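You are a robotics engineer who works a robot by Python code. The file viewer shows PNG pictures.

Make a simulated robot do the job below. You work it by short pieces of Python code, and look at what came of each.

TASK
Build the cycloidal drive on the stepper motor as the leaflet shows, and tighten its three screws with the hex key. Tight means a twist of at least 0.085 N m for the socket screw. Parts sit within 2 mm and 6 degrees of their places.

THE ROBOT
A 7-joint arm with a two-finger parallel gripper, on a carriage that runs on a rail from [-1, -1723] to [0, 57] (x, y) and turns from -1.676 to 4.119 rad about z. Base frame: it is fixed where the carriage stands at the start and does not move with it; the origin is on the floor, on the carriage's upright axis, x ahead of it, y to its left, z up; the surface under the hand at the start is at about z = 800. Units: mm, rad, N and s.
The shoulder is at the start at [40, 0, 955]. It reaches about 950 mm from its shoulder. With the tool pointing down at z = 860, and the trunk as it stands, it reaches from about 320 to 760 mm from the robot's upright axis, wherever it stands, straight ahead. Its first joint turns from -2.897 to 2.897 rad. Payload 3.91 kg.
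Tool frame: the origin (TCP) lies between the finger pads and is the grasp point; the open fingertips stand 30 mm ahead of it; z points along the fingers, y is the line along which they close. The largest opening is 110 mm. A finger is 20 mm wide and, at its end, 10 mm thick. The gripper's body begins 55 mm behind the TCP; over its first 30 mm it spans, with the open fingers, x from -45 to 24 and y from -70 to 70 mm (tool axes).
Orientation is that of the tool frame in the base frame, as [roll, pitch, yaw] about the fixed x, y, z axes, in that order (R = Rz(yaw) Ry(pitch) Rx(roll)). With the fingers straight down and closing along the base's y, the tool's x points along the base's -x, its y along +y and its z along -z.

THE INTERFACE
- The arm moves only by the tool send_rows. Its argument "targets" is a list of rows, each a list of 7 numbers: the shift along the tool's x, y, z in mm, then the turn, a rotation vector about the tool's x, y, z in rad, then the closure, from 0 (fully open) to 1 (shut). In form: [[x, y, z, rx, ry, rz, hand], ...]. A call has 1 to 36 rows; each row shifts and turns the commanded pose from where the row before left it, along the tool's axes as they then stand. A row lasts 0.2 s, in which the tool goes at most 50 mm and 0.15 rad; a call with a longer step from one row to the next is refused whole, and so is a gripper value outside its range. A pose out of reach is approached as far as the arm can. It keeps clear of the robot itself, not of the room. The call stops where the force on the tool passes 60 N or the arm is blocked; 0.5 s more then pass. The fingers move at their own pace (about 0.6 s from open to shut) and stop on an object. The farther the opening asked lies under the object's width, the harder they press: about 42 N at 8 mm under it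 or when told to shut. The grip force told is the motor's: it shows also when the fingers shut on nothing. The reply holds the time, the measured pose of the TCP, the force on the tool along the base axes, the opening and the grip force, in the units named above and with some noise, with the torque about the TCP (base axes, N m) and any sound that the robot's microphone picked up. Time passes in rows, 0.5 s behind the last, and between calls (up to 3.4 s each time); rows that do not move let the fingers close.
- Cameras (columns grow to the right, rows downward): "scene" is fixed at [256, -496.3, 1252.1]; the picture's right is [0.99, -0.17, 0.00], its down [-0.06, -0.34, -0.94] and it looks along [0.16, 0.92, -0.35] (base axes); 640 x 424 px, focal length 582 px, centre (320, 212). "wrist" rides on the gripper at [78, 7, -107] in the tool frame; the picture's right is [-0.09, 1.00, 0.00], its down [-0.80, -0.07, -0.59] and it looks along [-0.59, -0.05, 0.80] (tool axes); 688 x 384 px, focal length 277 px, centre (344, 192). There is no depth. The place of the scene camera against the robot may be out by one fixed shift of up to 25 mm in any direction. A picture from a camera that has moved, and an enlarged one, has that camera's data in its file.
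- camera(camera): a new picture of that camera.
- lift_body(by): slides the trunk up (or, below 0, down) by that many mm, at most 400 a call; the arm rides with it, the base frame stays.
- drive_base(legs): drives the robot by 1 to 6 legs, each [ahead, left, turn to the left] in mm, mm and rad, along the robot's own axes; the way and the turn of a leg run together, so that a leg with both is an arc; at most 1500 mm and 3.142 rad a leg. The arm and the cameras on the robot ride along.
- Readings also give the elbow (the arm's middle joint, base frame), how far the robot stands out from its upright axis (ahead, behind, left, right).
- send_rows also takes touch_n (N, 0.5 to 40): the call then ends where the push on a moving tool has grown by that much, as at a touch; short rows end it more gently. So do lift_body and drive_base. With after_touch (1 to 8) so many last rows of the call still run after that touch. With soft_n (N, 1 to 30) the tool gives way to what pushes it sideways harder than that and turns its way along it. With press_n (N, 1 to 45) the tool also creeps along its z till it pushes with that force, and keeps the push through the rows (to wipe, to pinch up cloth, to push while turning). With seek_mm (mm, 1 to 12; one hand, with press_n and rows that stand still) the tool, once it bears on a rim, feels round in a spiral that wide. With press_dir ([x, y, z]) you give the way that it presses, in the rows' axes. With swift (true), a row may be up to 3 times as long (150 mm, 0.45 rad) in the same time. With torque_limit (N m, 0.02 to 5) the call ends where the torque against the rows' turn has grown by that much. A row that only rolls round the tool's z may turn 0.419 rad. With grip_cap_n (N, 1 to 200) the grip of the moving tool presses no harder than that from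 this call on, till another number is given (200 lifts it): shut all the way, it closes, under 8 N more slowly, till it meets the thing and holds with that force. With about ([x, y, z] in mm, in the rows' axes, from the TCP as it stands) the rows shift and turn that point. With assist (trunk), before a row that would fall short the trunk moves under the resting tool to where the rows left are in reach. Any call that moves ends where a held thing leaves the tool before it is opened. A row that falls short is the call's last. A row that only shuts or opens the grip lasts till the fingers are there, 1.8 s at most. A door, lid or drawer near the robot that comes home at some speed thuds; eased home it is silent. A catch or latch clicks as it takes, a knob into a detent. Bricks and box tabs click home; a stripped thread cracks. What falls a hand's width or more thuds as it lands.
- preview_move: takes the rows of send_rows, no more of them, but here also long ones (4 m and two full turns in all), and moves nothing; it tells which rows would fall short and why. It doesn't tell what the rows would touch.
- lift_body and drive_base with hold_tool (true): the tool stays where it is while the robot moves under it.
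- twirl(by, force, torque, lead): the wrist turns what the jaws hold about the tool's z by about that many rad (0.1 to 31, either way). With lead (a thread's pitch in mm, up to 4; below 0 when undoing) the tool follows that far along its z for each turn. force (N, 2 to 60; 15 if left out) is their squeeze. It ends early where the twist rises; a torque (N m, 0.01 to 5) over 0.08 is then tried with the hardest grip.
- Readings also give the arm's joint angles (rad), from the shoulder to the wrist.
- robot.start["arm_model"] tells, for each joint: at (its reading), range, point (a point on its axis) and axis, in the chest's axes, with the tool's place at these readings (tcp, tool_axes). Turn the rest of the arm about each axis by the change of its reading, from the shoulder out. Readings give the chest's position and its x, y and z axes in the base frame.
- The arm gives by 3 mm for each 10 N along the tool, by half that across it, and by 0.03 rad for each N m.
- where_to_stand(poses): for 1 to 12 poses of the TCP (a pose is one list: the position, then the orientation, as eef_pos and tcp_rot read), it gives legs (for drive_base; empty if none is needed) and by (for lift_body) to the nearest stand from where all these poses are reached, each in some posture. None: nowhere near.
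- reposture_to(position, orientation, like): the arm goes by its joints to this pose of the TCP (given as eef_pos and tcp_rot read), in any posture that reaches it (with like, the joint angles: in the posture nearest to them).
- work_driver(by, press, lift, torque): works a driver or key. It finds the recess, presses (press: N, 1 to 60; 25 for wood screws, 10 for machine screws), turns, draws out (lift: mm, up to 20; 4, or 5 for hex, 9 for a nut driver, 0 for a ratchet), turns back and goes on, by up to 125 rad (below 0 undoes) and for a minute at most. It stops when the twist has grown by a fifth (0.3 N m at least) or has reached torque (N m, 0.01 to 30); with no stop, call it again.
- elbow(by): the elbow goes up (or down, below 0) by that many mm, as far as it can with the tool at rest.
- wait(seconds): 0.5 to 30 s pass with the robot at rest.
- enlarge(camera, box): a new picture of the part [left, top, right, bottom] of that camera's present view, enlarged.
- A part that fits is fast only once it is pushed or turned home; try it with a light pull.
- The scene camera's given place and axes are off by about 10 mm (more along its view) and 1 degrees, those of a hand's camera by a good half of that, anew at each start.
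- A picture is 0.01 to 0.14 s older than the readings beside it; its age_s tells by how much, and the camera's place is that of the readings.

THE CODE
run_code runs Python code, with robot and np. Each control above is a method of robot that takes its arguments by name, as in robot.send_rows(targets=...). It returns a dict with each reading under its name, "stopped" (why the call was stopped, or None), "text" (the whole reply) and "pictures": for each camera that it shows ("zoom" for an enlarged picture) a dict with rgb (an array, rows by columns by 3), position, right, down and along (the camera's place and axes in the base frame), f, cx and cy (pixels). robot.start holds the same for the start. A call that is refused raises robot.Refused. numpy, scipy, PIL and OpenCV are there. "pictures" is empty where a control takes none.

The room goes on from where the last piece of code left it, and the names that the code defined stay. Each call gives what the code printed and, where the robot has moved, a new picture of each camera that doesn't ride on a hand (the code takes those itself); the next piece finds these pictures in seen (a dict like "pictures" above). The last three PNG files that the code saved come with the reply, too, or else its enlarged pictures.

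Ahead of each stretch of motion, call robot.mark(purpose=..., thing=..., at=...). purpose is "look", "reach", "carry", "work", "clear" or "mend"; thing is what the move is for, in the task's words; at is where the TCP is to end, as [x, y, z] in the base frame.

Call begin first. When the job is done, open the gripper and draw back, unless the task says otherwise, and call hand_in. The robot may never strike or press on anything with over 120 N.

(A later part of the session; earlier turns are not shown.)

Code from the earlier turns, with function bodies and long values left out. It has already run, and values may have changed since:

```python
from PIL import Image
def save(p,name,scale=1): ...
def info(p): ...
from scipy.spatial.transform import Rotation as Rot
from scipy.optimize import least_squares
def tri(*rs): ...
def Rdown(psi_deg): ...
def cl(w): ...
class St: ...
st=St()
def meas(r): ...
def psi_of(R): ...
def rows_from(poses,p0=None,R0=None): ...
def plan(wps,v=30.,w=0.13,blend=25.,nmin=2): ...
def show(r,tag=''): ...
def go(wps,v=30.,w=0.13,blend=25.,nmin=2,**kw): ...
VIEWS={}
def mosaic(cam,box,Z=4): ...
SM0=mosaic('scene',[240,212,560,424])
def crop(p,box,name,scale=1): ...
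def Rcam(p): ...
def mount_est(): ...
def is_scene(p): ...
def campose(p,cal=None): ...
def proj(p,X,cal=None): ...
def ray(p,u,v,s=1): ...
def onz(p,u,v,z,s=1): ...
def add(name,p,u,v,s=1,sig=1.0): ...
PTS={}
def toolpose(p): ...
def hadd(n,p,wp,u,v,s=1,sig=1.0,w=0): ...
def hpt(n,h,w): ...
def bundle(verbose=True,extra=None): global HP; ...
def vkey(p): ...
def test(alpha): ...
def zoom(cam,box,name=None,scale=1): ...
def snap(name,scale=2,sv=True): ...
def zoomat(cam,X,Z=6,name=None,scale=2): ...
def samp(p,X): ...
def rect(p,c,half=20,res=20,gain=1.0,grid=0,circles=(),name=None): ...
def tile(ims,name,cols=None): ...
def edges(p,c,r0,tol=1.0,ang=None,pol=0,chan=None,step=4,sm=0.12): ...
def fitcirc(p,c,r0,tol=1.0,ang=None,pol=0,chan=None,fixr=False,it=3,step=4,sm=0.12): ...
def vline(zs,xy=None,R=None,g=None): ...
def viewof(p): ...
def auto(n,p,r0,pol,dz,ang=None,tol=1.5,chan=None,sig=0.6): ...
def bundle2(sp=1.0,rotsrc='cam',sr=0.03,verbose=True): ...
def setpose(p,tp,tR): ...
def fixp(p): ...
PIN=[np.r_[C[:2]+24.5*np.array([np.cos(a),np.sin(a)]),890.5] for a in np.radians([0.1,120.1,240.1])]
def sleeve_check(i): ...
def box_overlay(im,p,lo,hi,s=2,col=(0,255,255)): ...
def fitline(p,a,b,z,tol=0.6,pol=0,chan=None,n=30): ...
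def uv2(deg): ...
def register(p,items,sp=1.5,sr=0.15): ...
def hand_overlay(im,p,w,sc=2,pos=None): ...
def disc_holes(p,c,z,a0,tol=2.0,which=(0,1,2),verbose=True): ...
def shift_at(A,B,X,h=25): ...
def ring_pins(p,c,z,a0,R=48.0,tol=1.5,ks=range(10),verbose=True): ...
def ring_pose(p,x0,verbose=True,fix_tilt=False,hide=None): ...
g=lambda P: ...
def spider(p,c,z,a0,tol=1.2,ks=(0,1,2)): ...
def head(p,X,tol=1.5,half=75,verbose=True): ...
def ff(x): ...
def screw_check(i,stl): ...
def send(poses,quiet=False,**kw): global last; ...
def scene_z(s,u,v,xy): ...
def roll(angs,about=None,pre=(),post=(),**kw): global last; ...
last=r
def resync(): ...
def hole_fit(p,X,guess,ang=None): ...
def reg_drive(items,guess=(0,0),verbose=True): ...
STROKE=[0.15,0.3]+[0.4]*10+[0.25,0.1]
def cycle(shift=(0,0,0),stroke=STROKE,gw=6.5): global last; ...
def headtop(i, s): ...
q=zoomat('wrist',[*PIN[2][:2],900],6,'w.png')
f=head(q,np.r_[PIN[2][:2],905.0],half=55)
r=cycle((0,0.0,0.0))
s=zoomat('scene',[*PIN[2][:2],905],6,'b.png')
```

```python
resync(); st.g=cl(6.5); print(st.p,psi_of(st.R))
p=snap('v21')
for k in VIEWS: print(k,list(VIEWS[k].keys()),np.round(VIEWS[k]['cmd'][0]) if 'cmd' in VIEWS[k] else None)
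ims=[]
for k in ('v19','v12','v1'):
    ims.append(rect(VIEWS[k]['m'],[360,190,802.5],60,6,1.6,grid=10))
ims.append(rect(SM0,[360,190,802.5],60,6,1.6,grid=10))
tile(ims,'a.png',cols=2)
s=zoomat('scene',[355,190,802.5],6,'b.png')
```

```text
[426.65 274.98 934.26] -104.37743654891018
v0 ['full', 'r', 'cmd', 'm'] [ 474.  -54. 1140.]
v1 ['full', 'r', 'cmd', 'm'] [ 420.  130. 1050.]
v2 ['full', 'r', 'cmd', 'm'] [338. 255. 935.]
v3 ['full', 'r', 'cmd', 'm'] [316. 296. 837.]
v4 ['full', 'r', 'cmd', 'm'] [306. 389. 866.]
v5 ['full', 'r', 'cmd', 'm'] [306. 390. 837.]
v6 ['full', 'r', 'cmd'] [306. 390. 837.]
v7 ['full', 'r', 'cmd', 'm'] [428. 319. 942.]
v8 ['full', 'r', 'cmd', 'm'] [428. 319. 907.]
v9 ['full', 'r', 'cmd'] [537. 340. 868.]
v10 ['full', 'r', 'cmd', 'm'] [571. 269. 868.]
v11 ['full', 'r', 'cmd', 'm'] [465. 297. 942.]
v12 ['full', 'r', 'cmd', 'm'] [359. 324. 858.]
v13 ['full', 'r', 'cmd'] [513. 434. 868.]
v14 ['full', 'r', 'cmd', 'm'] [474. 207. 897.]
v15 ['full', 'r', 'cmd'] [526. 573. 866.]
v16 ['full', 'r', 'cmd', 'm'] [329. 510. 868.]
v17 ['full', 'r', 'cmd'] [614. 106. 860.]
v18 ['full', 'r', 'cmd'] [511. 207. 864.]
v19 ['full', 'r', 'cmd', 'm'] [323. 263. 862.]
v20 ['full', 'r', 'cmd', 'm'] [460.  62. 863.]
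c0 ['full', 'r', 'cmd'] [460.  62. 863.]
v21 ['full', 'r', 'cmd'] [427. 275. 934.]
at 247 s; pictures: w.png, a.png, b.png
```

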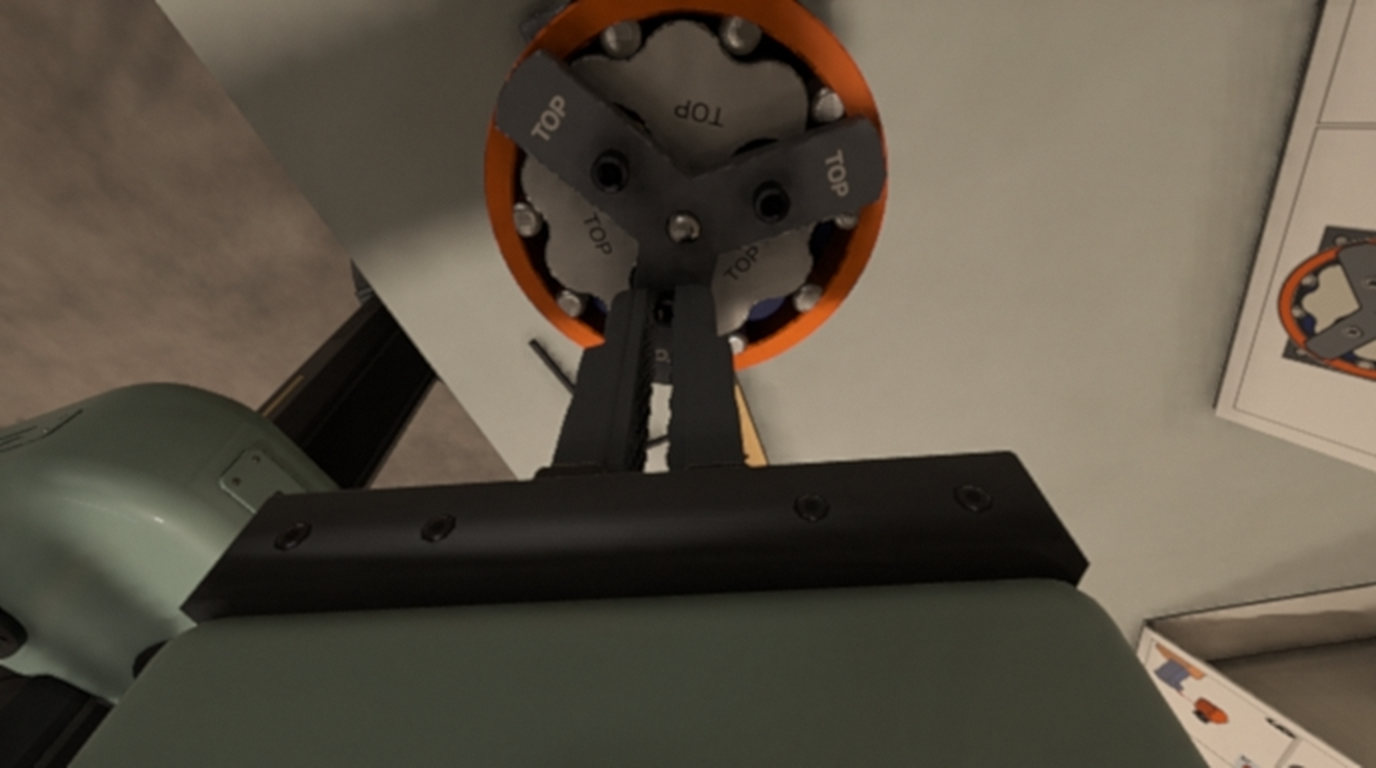

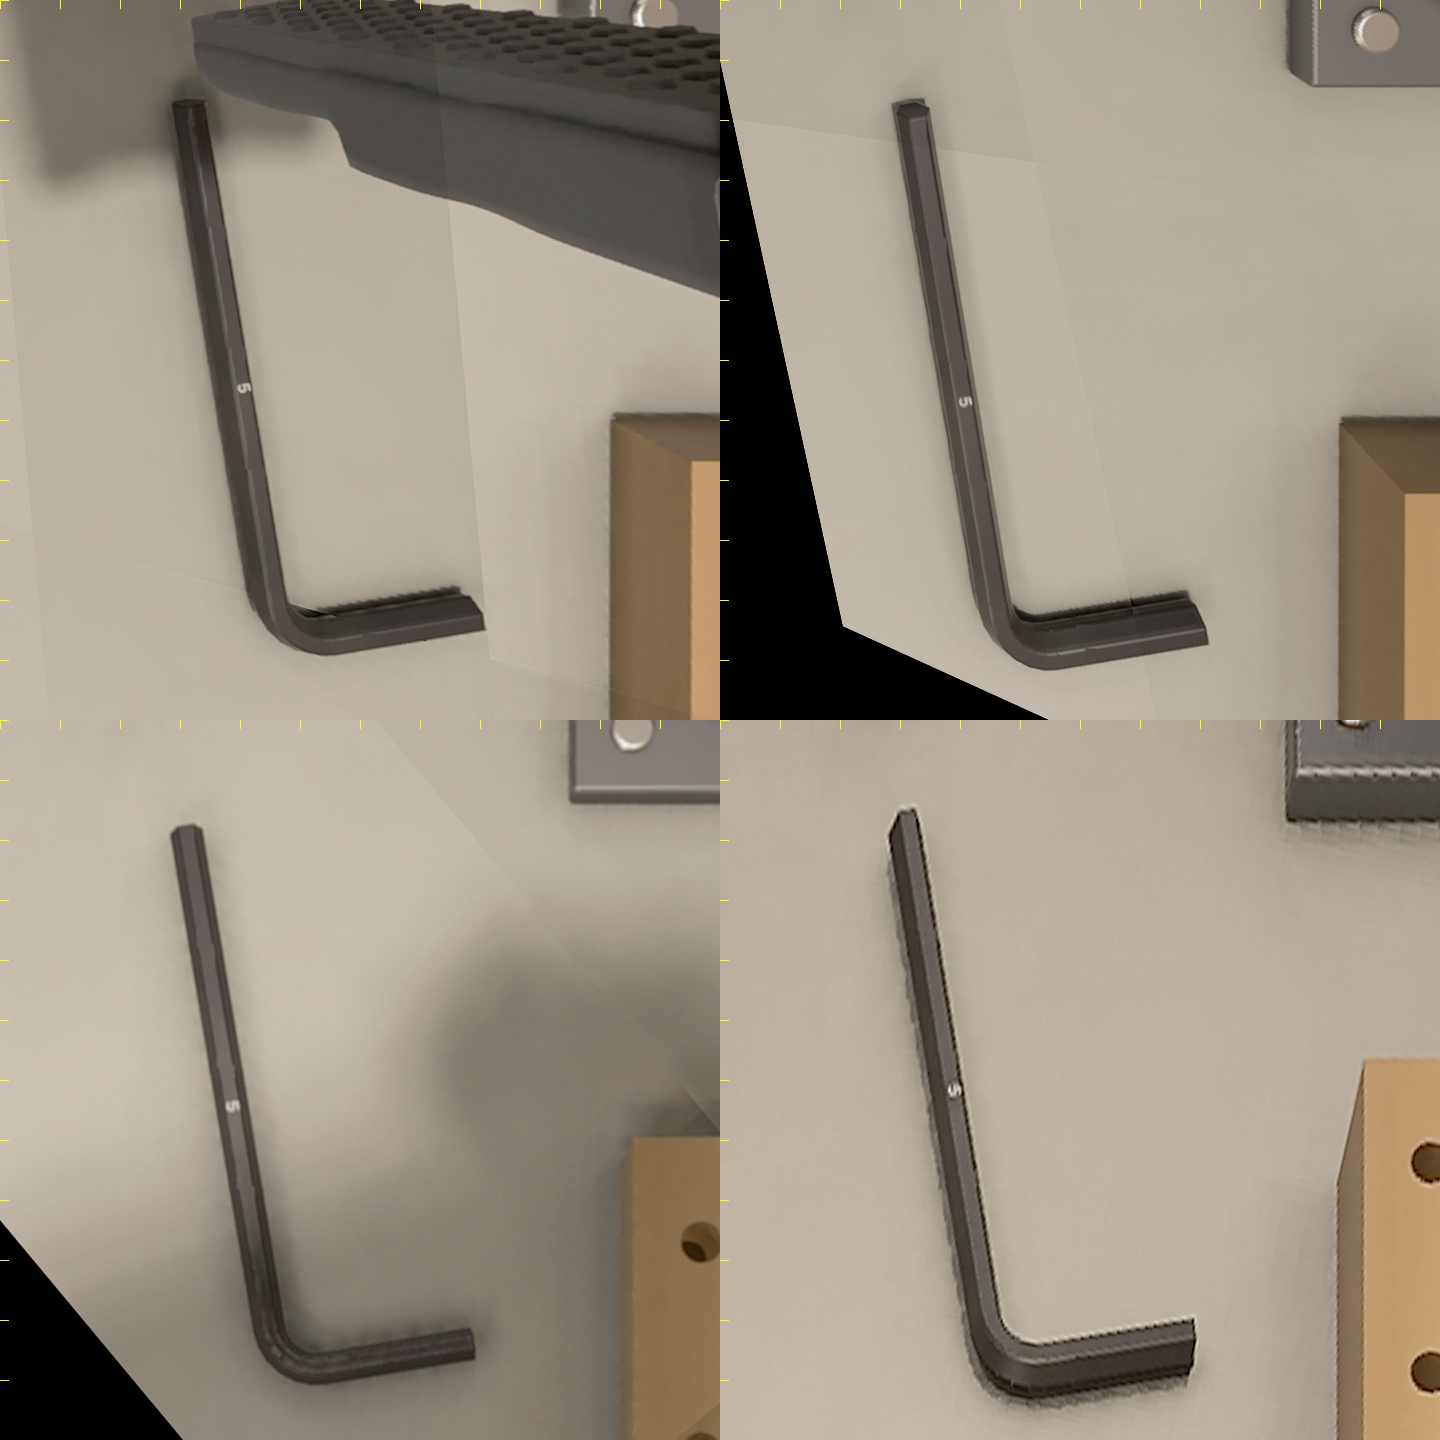

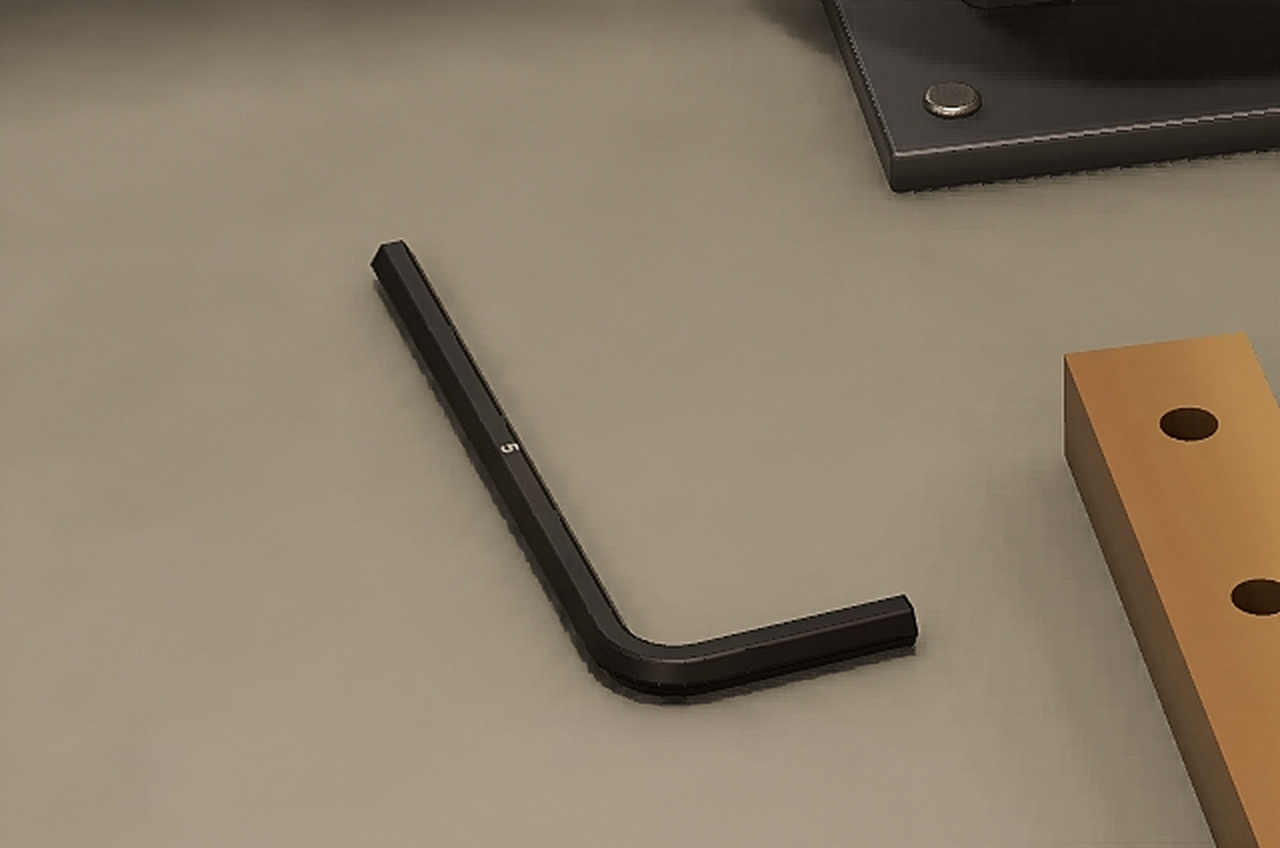

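```python
AM=robot.start['arm_model']; print(AM)
print(last['text'])
```

```text
{'at': [0.0267, 0.10332, -0.10769, 1.52943, 0.01117, 1.50936, -0.13439], 'range': [[-2.86234, 2.86234], [-1.46608, 2.05949], [-2.56563, 2.56563], [0.03491, 2.56563], [-2.86234, 2.86234], [-2.00713, 2.00713], [-3.00197, 3.00197]], 'point': [[40.0, 0.0, -160.0], [40.0, 0.0, 0.0], [51.7, -0.3, 113.4], [116.4, -6.1, 374.1], [232.7, -21.4, 404.8], [474.9, -54.1, 389.7], [474.9, -54.1, 319.7]], 'axis': [[0.0, 0.0, -1.0], [0.0266, 0.9996, 0.0], [0.1031, -0.0027, 0.9947], [0.1333, 0.991, -0.0111], [0.9891, -0.1337, -0.0613], [0.134, 0.991, 0.0], [0.0, 0.0, -1.0]], 'slides': [False, False, False, False, False, False, False], 'tcp': [474.9, -54.1, 184.7], 'tool_axes': [[-1.0, 0.0, 0.0], [0.0, 1.0, 0.0], [0.0, 0.0, -1.0]]}
time: 247.1
eef_pos: [426.8, 274.9, 933.9]
tcp_rot: [-3.138, -0.004, 1.32]
ft_force: [-0.3, -0.8, -0.2]
moment: [0.0, 0.0, -0.02]
width: 6.4
grasp_force: 0.1
joint angles: [-1.171, 0.463, -0.805, 2.019, 0.452, 0.843, 1.93]
elbow: [142.8, 222.1, 1354.9]
joints allow a turn about the tool's z of: [1.571, -6.283]
trunk travel left (down, up): [-471.0, 119.0]
robot x, y, heading: [2.1, 57.4, 0.002]
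stands out: [487.0, 209.0, 317.0, 1991.0]
chest position: [0.2, 58.6, 1025.0]
chest axes: [[1.0, 0.0, 0.0001], [0.0, 1.0, -0.0002], [-0.0001, 0.0002, 1.0]]
stops so far: 1, the hardest at 67 N
stopped in row 31: the held thing left the tool; the commanded pose is now the measured one
at 247 s; pictures: none, as the robot has not moved
```

```python
Q0=np.array(AM['at']); JP=np.array(AM['point']); JA=np.array(AM['axis']); JA/=np.linalg.norm(JA,axis=1)[:,None]; JR=np.array(AM['range'])
def fk(q,chest=None):
    chest=np.array(last['chest position']) if chest is None else chest
    R=np.eye(3); t=np.zeros(3); pts=[]
    for i in range(7):
        pts.append(chest+R@JP[i]+t)
        Ri=Rot.from_rotvec(JA[i]*(q[i]-Q0[i])).as_matrix(); ti=JP[i]-Ri@JP[i]
        t=R@ti+t; R=R@Ri
    return chest+R@np.array(AM['tcp'])+t, R@np.array(AM['tool_axes']).T, pts
print(fk(last['joint angles'])[:2])
def ik(p,R,q0,chest=None):
    def f(q):
        a,B,_=fk(q,chest); return np.r_[a-p,200*Rot.from_matrix(B.T@R).as_rotvec(),0.5*(q-q0)]
    s=least_squares(f,np.clip(q0,JR[:,0]+1e-3,JR[:,1]-1e-3),bounds=(JR[:,0],JR[:,1])); return s.x,np.linalg.norm(s.fun[:6])
Ry=lambda a: Rot.from_euler('y',np.radians(a)).as_matrix()
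KT=np.array([331.0,231.8,802.5]); KC=np.array([346.2,140.8,802.5]); kd=(KT-KC)/np.linalg.norm(KT-KC); print(np.linalg.norm(KT-KC),np.degrees(np.arctan2(kd[1],kd[0])))
qc=np.array(last['joint angles'])
for al in (35,45):
    Rp=Rdown(-80.5)@Ry(al); G=KC+34*kd; cor=np.array([-10,0,30.]); 
    pp=np.r_[G[:2],800.5]-Rp@cor
    q,e=ik(pp,Rp,qc); print('alpha',al,'pick',pp,q.round(2),round(e,2),np.round(fk(q)[2][5]))
    for psi in (-90,-60,-45,-30,0,30,45,60,90,135,180,-135):
        Ri=Rdown(psi)@Ry(al-90); pi_=np.array([414.8,126.4,860.])-Ri@cor
        q2=q.copy()
        for f_ in np.linspace(0.2,1,5):
            q2,e=ik(pp+f_*(pi_-pp),Rdown(-80.5+f_*(psi+80.5))@Ry(al-90*f_),q2)
        print('  psi',psi,q2.round(2),round(e,2),'wrist',np.round(fk(q2)[2][5]),'elbow',np.round(fk(q2)[2][3]))
```

```text
(array([427.31, 275.64, 933.63]), array([[ 0.25,  0.97, -0.  ],
       [ 0.97, -0.25,  0.  ],
       [ 0.  , -0.  , -1.  ]]))
92.26071753460407 99.48274123050867
alpha 35 pick [342.09 165.44 830.81] [-0.55  0.59 -0.63  2.45  1.31  0.98  0.17] 0.01 [361.  49. 999.]
  psi -90 [-1.55  1.37 -1.33  2.01  0.46  1.06  1.59] 0.0 wrist [415. 325. 987.] elbow [  85.  432. 1091.]
  psi -60 [-1.78  1.33 -1.33  2.31  0.61  0.55  1.2 ] 0.0 wrist [316. 298. 987.] elbow [   0.  430. 1106.]
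  psi -45 [-1.81  1.2  -1.26  2.47  0.74  0.21  0.92] 0.0 wrist [275. 267. 987.] elbow [ -12.  415. 1151.]
  psi -30 [-1.77  1.07 -1.19  2.57  0.08 -0.1   1.41] 12.77 wrist [255. 239. 986.] elbow [   8.  398. 1197.]
  psi 0 [-1.48  0.82 -1.12  2.57 -0.22 -0.42  1.04] 74.81 wrist [ 293.  186. 1008.] elbow [ 101.  343. 1273.]
  psi 30 [ 0.14  0.47 -0.1   2.57 -1.07 -0.87  0.29] 58.08 wrist [314.  -7. 993.] elbow [ 243.   26. 1347.]
  psi 45 [ 0.29  0.49 -0.04  2.57 -1.27 -0.94  0.17] 25.55 wrist [306. -31. 986.] elbow [ 245.   -3. 1342.]
  psi 60 [-0.11  0.56 -0.5   2.53  1.7   1.2  -2.97] 0.0 wrist [316. -45. 987.] elbow [ 272.   65. 1329.]
  psi 90 [ 1.32  1.22  1.24  2.22 -0.3   0.66 -1.56] 0.0 wrist [415. -72. 987.] elbow [ 166. -281. 1145.]
  psi 135 [-0.05  0.79 -0.24  1.79  0.63  1.52 -2.92] 0.0 wrist [555. -14. 987.] elbow [ 337.   63. 1265.]
  psi 180 [-0.04  0.88  0.11  1.57  0.04  1.65 -3.  ] 0.0 wrist [613. 126. 987.] elbow [ 357.   75. 1237.]
  psi -135 [-1.13  1.34 -1.23  1.66  0.47  1.63  2.05] 0.0 wrist [555. 267. 987.] elbow [ 231.  380. 1101.]
alpha 45 pick [342.93 160.39 828.78] [-0.41  0.67 -0.59  2.42  1.33  1.16  0.06] 0.01 [367.  17. 974.]
  psi -90 [-1.52  1.24 -1.33  2.06  0.52  0.99  1.52] 0.0 wrist [ 415.  300. 1019.] elbow [  95.  418. 1141.]
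  psi -60 [-1.71  1.15 -1.33  2.33  0.64  0.52  1.07] 0.0 wrist [ 328.  276. 1019.] elbow [  29.  410. 1173.]
  psi -45 [-1.73  0.99 -1.27  2.47  0.73  0.22  0.78] 0.0 wrist [ 292.  249. 1019.] elbow [  26.  385. 1223.]
  psi -30 [-1.65  0.8  -1.18  2.57  0.19 -0.07  1.06] 7.64 wrist [ 273.  220. 1020.] elbow [  52.  343. 1279.]
  psi 0 [-1.23  0.47 -0.95  2.57 -0.21 -0.27  0.69] 54.37 wrist [ 305.  157. 1043.] elbow [ 134.  229. 1354.]
  psi 30 [ 0.15  0.33  0.03  2.57 -1.09 -0.53  0.47] 43.4 wrist [ 321.   26. 1033.] elbow [ 196.   37. 1373.]
  psi 45 [ 0.32  0.37  0.1   2.57 -1.32 -0.65  0.34] 18.25 wrist [ 316.   -5. 1022.] elbow [ 204.    8. 1366.]
  psi 60 [ 0.79  0.46  0.55  2.52 -1.62 -0.53  0.33] 0.01 wrist [ 328.  -24. 1019.] elbow [ 193.  -67. 1352.]
  psi 90 [-0.02  0.53 -0.33  2.25  1.11  1.08 -2.77] 0.0 wrist [ 415.  -47. 1019.] elbow [ 265.   50. 1334.]
  psi 135 [ 0.11  0.68 -0.    1.87  0.48  1.29 -2.77] 0.0 wrist [ 537.    4. 1019.] elbow [ 307.   30. 1297.]
  psi 180 [-0.04  0.77  0.11  1.67  0.03  1.47 -3.  ] 0.0 wrist [ 588.  126. 1019.] elbow [ 332.   75. 1270.]
  psi -135 [-1.15  1.23 -1.24  1.75  0.53  1.51  2.04] 0.0 wrist [ 537.  249. 1019.] elbow [ 220.  375. 1139.]
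at 247 s; pictures: none, as the robot has not moved
```

```python
AL=45; Rp=Rdown(-80.5)@Ry(AL); cor=np.array([-10,0,30.]); G=KC+37*kd
pp=np.r_[G[:2],800.0]-Rp@cor; print(pp)
hov=pp+[0,0,16]
wps=[([426,272,950],Rdown(-103),cl(10)),([385,215,940],Rdown(-92)@Ry(16),cl(18)),(pp+[4,0,55],Rdown(-82)@Ry(41),cl(22)),(hov,Rp,cl(22))]
ps=plan(wps,v=22,w=0.11,blend=20); print(len(ps))
pv=robot.preview_move(targets=rows_from(ps)); print(pv['text'])
```

```text
[342.44 163.35 828.28]
12
every row is in reach
at 247 s; pictures: scene
```

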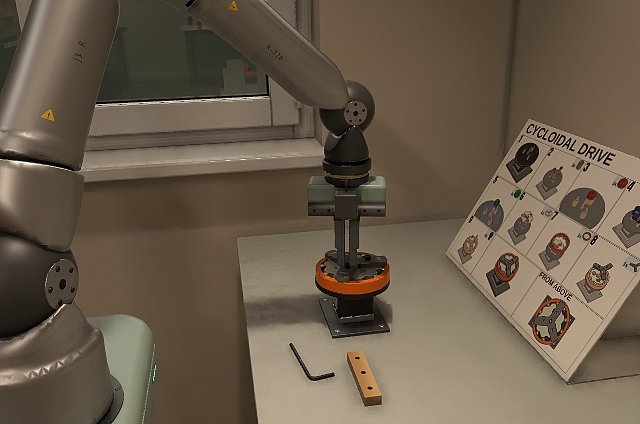

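```python
wps=[([426,273,953],Rdown(-103),cl(10)),([385,215,950],Rdown(-92)@Ry(16),cl(18)),(pp+[4,0,55],Rdown(-82)@Ry(41),cl(22)),(hov,Rp,cl(22))]
ps=plan(wps,v=19,w=0.10,blend=14)
for a in ps: print(np.round(a[0]),np.round(a[0]+a[1]@cor))
robot.mark(purpose='reach',thing='hex key',at=[float(v) for v in pp])
r=send(ps,grip_cap_n=200); print(r['joint angles'])
p=snap('v22'); VIEWS['v22']['m']=m=fixp(mosaic('wrist',[200,0,520,260]))
s=zoomat('scene',[*G[:2],815],6,'b.png')
rect(m,[350,190,802.5],60,8,1.6,grid=10,circles=[(*KT[:2],2.9),(*KC[:2],2.9),(*G[:2],2.9)],name='a.png');
```

```text
[426. 274. 941.] [424. 265. 911.]
[422. 268. 951.] [420. 259. 921.]
[413. 255. 952.] [412. 248. 921.]
[403. 240. 951.] [402. 235. 920.]
[393. 226. 950.] [392. 223. 919.]
[383. 213. 945.] [383. 212. 914.]
[376. 202. 934.] [375. 204. 902.]
[368. 192. 921.] [368. 197. 889.]
[361. 182. 908.] [360. 190. 877.]
[353. 172. 895.] [352. 182. 865.]
[347. 165. 881.] [346. 177. 852.]
[344. 163. 864.] [342. 176. 835.]
[343. 163. 850.] [341. 177. 821.]
[342. 163. 844.] [340. 177. 816.]
 t 250.2 pos [343.9 162.5 843.5] cmd [342.44 163.35 844.28] psi -80.02 rerr(deg) [-0.05 -0.16  0.34] F [0.6, 0.2, 0.1] M [-0.01, 0.04, -0.02] w 21.3 gf 0.1 stop None
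[-0.382, 0.599, -0.543, 2.423, 1.278, 1.117, 0.122]
at 250 s; pictures: scene, w.png, b.png, a.png
```

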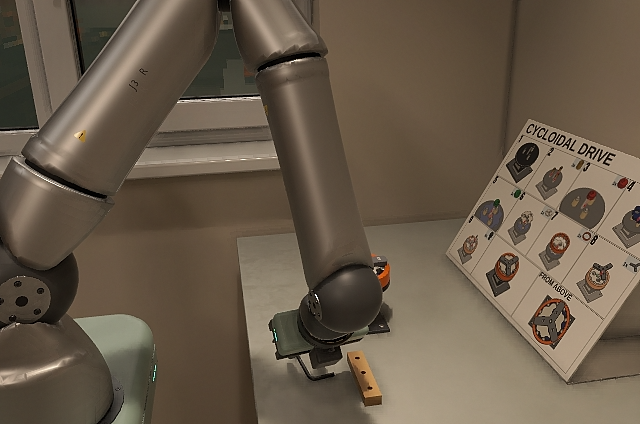

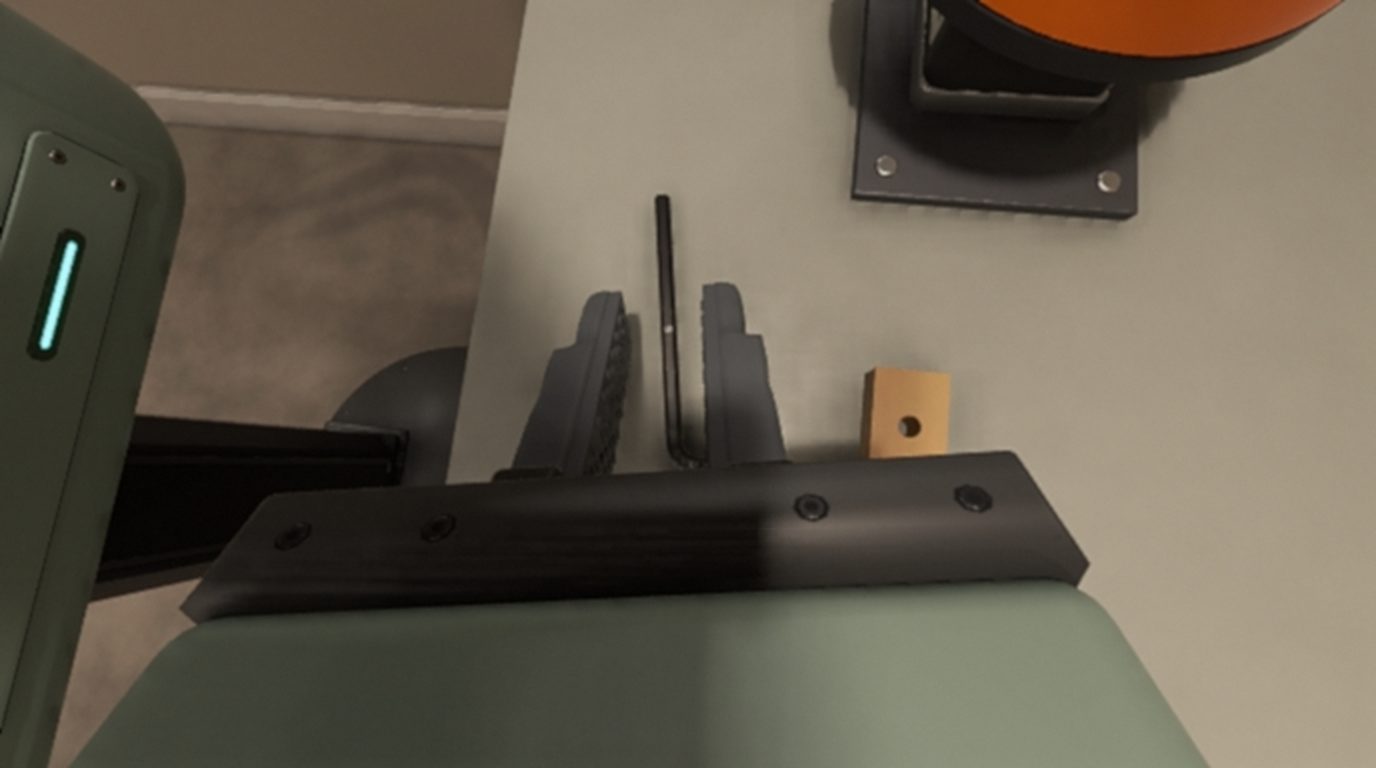

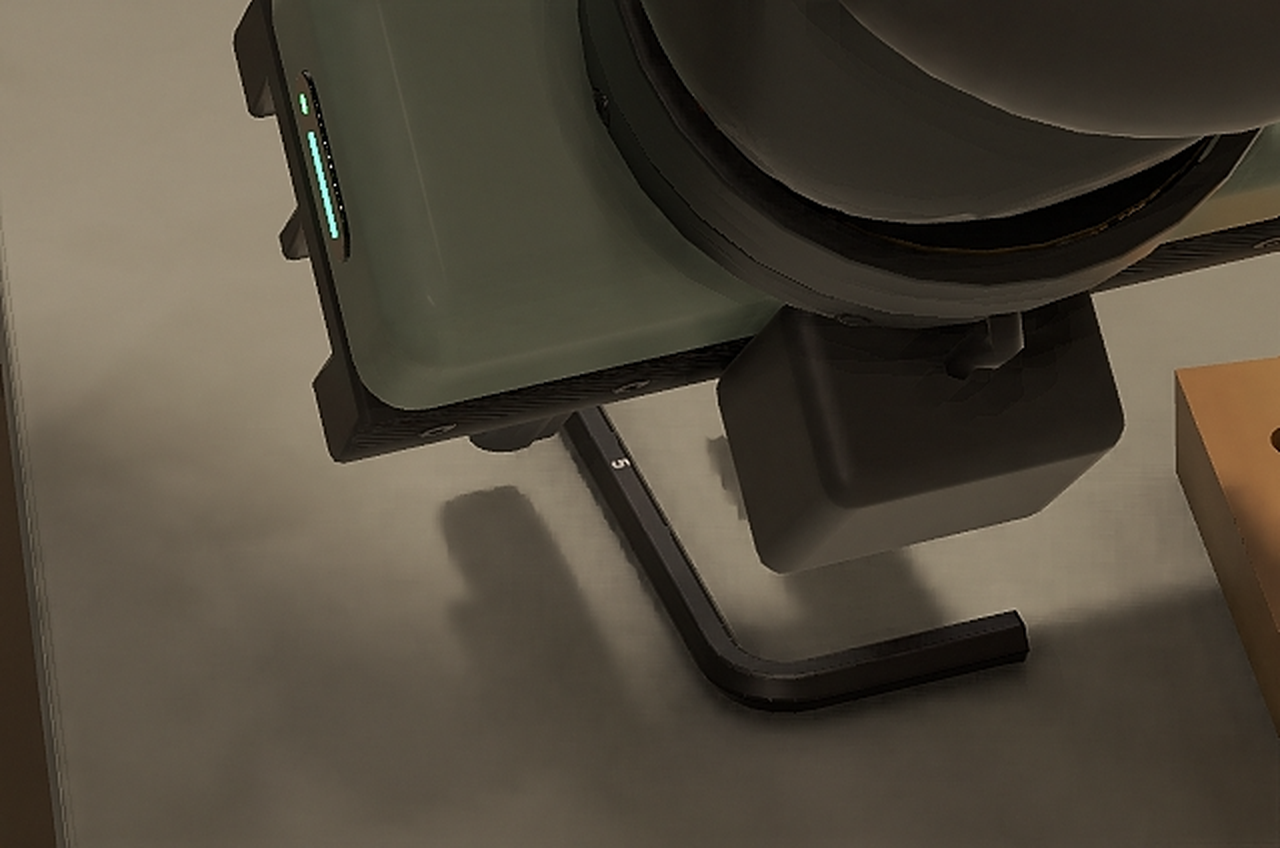

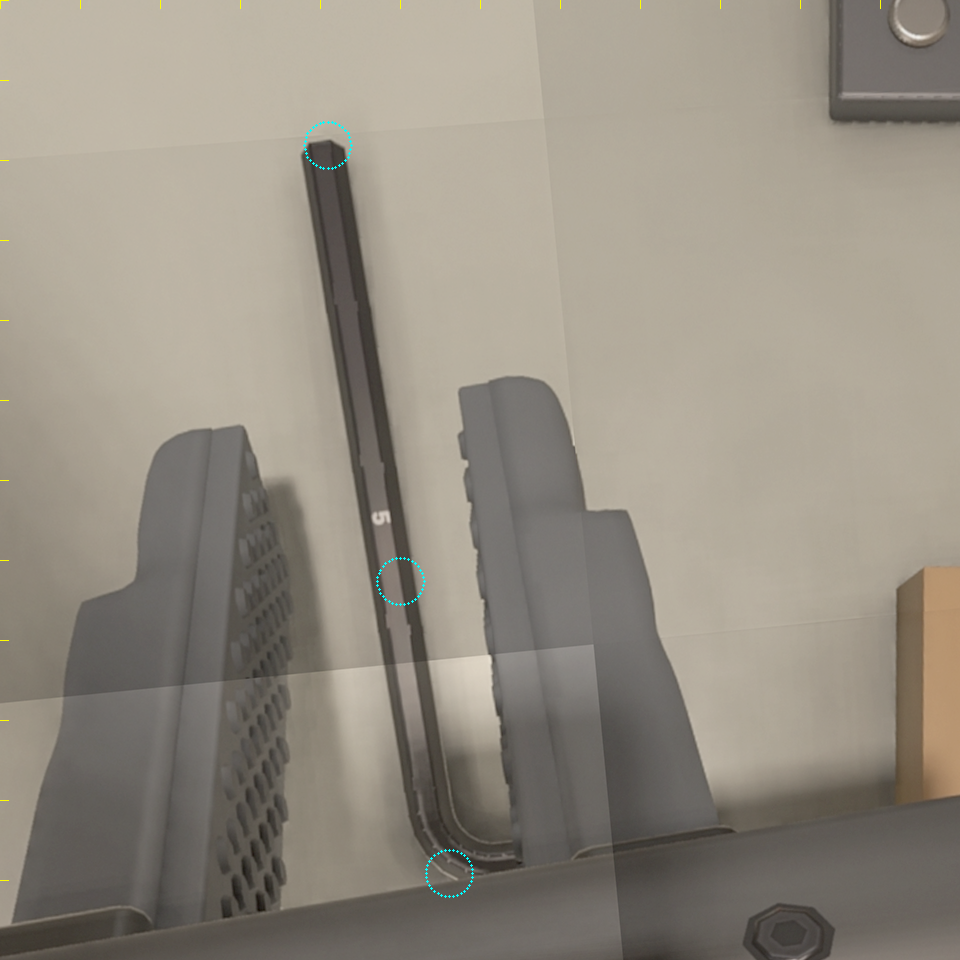

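```python
ks=np.array([kd[1],-kd[0],0]); L=[]
for sg in (-1,1):
    a=KC+20*kd+sg*2.9*ks+[-0.8,0,0]; b=KC+88*kd+sg*2.9*ks+[-0.6,0,0]
    f=fitline(m,a[:2],b[:2],802.5,tol=1.0,pol=-sg); print(f); L.append(f)
mid0=(L[0][0]+L[1][0])/2; mid1=(L[0][1]+L[1][1])/2; print(mid0,mid1,np.linalg.norm(L[0][0]-L[1][0]))
dd=(mid1-mid0)/np.linalg.norm(mid1-mid0); Gm=mid0+dd*((G[:2]-mid0)@dd); print('G measured',Gm,Gm-G[:2],np.degrees(np.arctan2(dd[1],dd[0])))
q=zoomat('wrist',PTS['blk1'],6); h=fitcirc(q,PTS['blk1']+[-1,0,0],3.3,1.5,None,1); print(h,PTS['blk1'])
rect(q,PTS['blk1'],15,20,1.5,grid=1,circles=[(*h[0][:2],h[1])],name='a.png');
```

```text
(array([339.12, 160.03]), array([328.21, 227.11]), 99.24, 0.02)
(array([344.55, 160.94]), array([333.63, 228.02]), 99.24, 0.02)
[341.84 160.48] [330.92 227.57] 5.512433955253268
G measured [339.13 177.14] [-0.98 -0.16] 99.24158674170727
(array([413.6 , 160.01, 813.39]), 3.38, 0.012, 90) [414.88 160.66 813.39]
at 250 s; pictures: a.png
```

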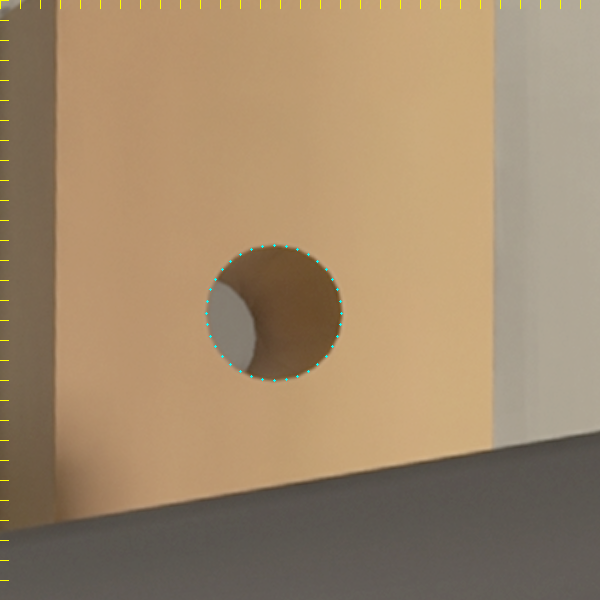

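```python
st.p=st.p+[1.0,0.35,0]
Rp=Rdown(-80.7)@Ry(AL)
r=send(vline([pp[2]+z_ for z_ in (11.5,7.5,4.5,2.7,1.5,0.6,-0.3,-1.2,-2.1,-3.0)],xy=pp[:2],R=Rp,g=cl(15)),touch_n=3)
print(st.p-pp)
q=zoomat('wrist',G,6,'w.png'); s=zoomat('scene',[*G[:2],815],6,'b.png')
```

```text
t 252.6 pos [341.7 164.1 828. ] cmd [342.44 163.35 828.  ] psi -80.82 rerr(deg) [-0.05  0.14  0.02] F [-0.2, -0.3, 0.3] M [0.02, -0.01, 0.04] w 15.6 gf 0.2 stop stopped in row 9: the force on the tool changed by as much as was asked; the commanded pose now lies on the row's line, as far along as the tool got
[ 0.    0.   -0.28]
at 253 s; pictures: scene, w.png, b.png
```

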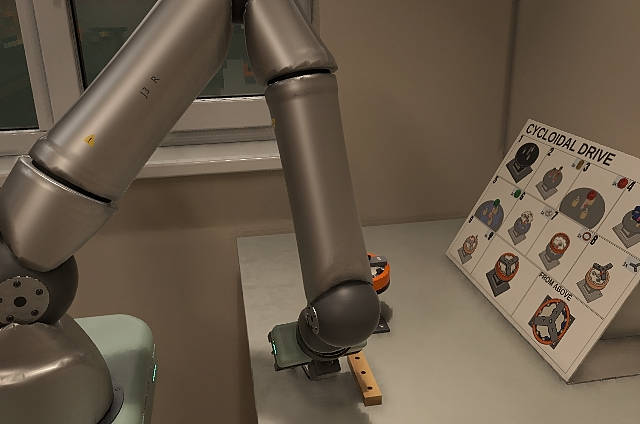

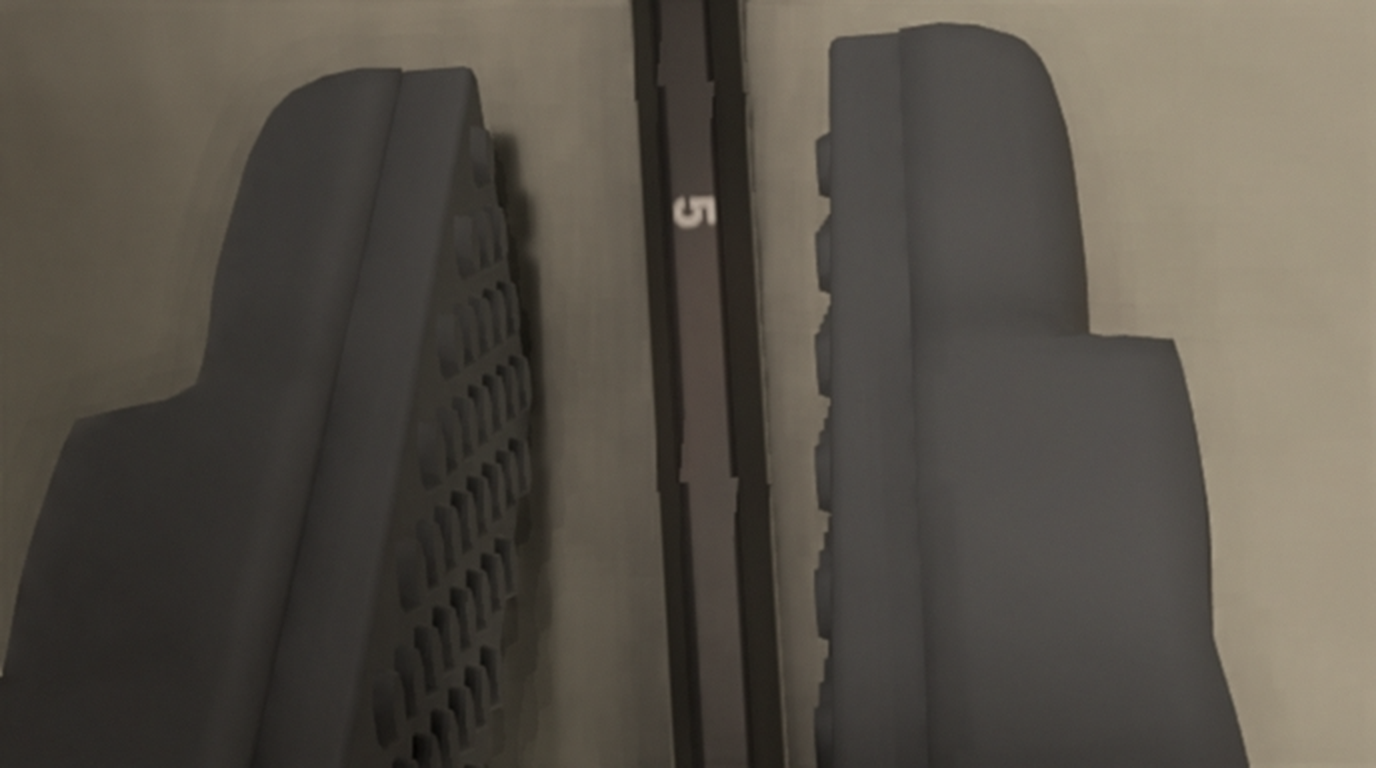

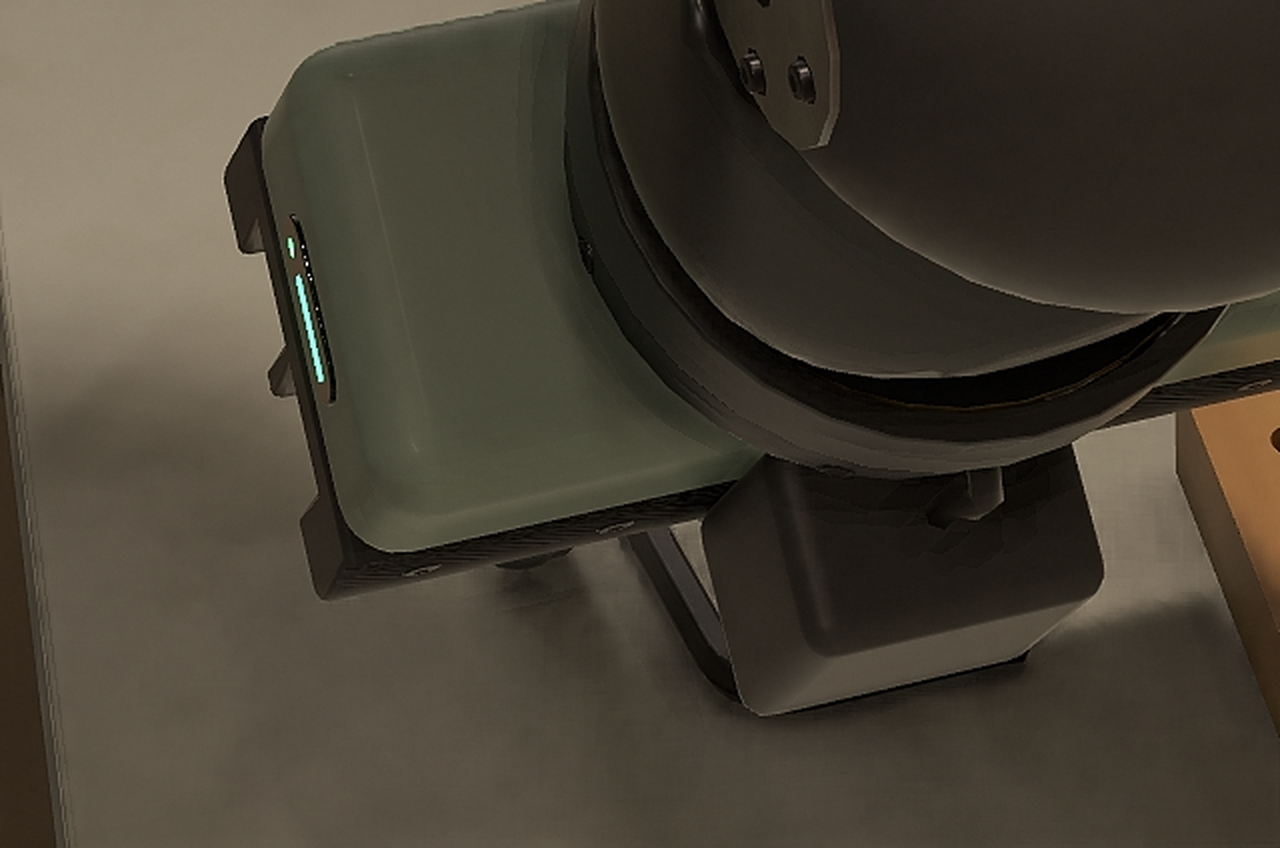

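```python
L=[]
for sg in (-1,1):
    a=KC+26*kd+sg*2.8*ks; b=KC+50*kd+sg*2.8*ks
    f=fitline(q,a[:2],b[:2],802.5,tol=0.8,pol=-sg); print(f); L.append(f)
mid0=(L[0][0]+L[1][0])/2; mid1=(L[0][1]+L[1][1])/2
off=((mid0+mid1)/2-(st.p+st.R@cor)[:2])@ks[:2]; print('lateral',off)
PICK=(st.p.copy()+off*ks,st.R.copy())
if abs(off)<1.2:
    r=send([(st.p+off*ks,st.R,cl(9)),(st.p+off*ks,st.R,cl(3.5)),(st.p+off*ks,st.R,cl(3.5))])
    q=zoomat('wrist',G,6,'w.png')
```

```text
(array([340.19, 166.16]), array([336.24, 189.83]), 99.48, 0.008)
(array([345.52, 167.05]), array([341.58, 190.72]), 99.44, 0.009)
lateral 0.9074133824696557
 t 254.5 pos [343.5 163.1 828.1] cmd [343.33 163.5  828.  ] psi -80.71 rerr(deg) [-0.03  0.06  0.06] F [0.3, 0.7, 4.3] M [0.06, -0.01, 0.03] w 5.3 gf 7.0 stop None
at 255 s; pictures: scene, w.png
```

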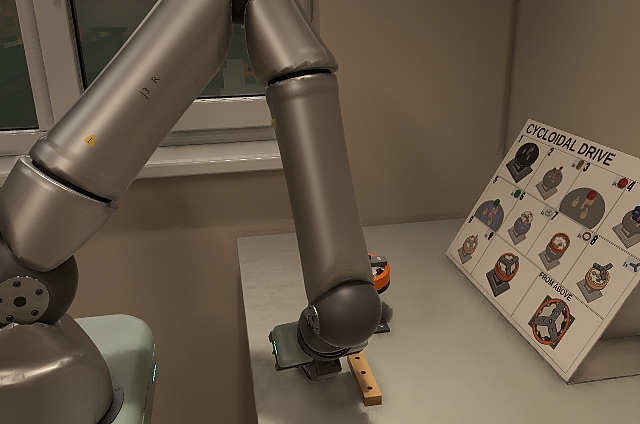

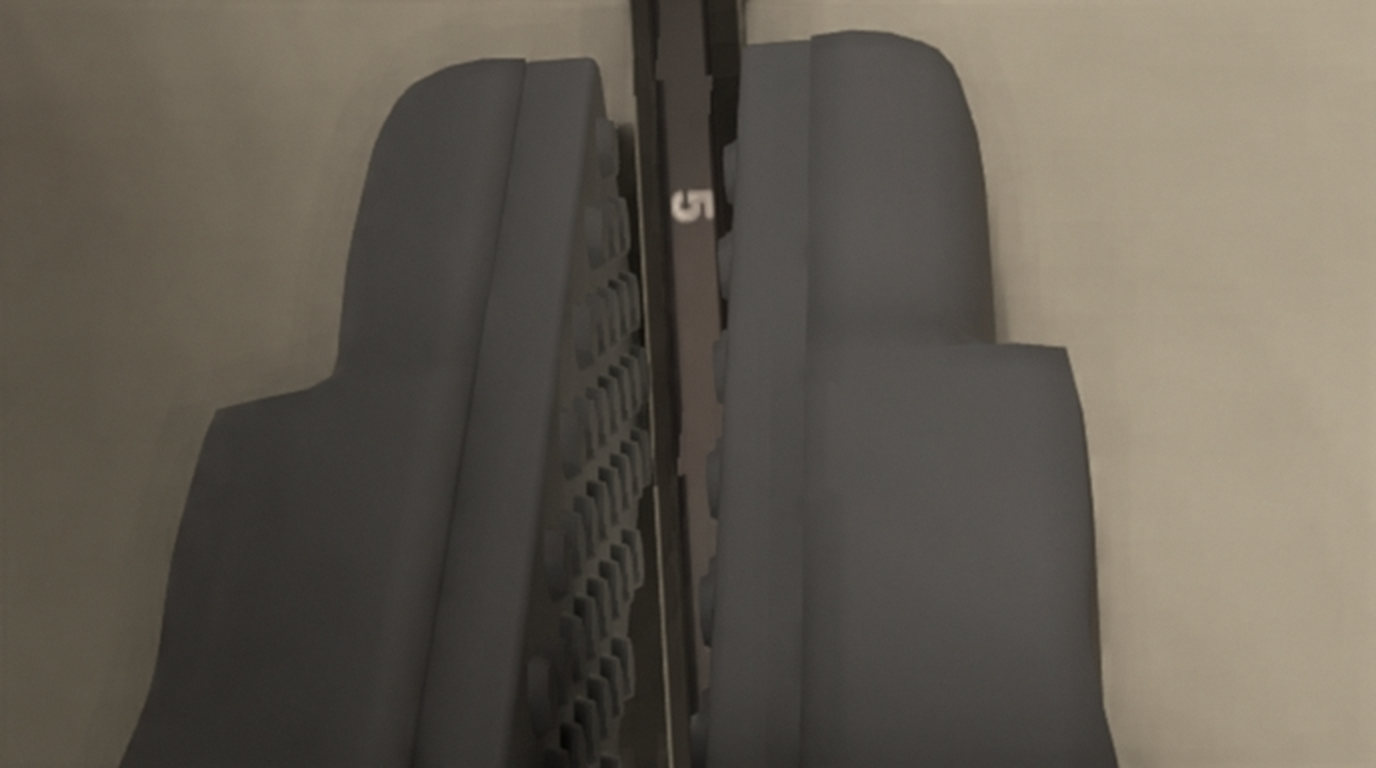

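```python
mA=fixp(mosaic('wrist',[280,70,400,240],Z=6)); PICK=(st.p.copy(),st.R.copy())
robot.mark(purpose='carry',thing='hex key',at=[405,137,875])
r=send([(st.p+[0,0,z_],st.R,st.g) for z_ in (2,7,15,22,25)])
mB=fixp(mosaic('wrist',[280,70,400,240],Z=6))
print(mA['rgb'].shape)
Image.fromarray(np.hstack([mA['rgb'],mB['rgb']])).save('a.png')
s=zoomat('scene',[*G[:2],825],6,'b.png')
```

```text
tile mismatch 1 0 (0.10000000000002274, 0.20000000000004547, 0.3999999999998636)
tile mismatch 1 1 (0.10000000000002274, 0.20000000000004547, 0.3999999999998636)
tile mismatch 0 2 (0.0, 0.3000000000000682, 0.0)
tile mismatch 1 2 (0.10000000000002274, 0.20000000000004547, 0.3999999999998636)
 t 256.0 pos [343.  163.1 852.6] cmd [343.33 163.5  853.  ] psi -80.82 rerr(deg) [-0.05  0.14  0.02] F [-0.4, -0.2, 0.1] M [-0.05, 0.03, -0.02] w 5.3 gf 6.8 stop None
tile mismatch 1 0 (0.10000000000002274, 0.20000000000004547, 0.3999999999998636)
tile mismatch 1 1 (0.10000000000002274, 0.20000000000004547, 0.3999999999998636)
tile mismatch 0 2 (0.0, 0.3000000000000682, 0.0)
tile mismatch 1 2 (0.10000000000002274, 0.20000000000004547, 0.3999999999998636)
(1152, 1376, 3)
at 256 s; pictures: scene, b.png
```

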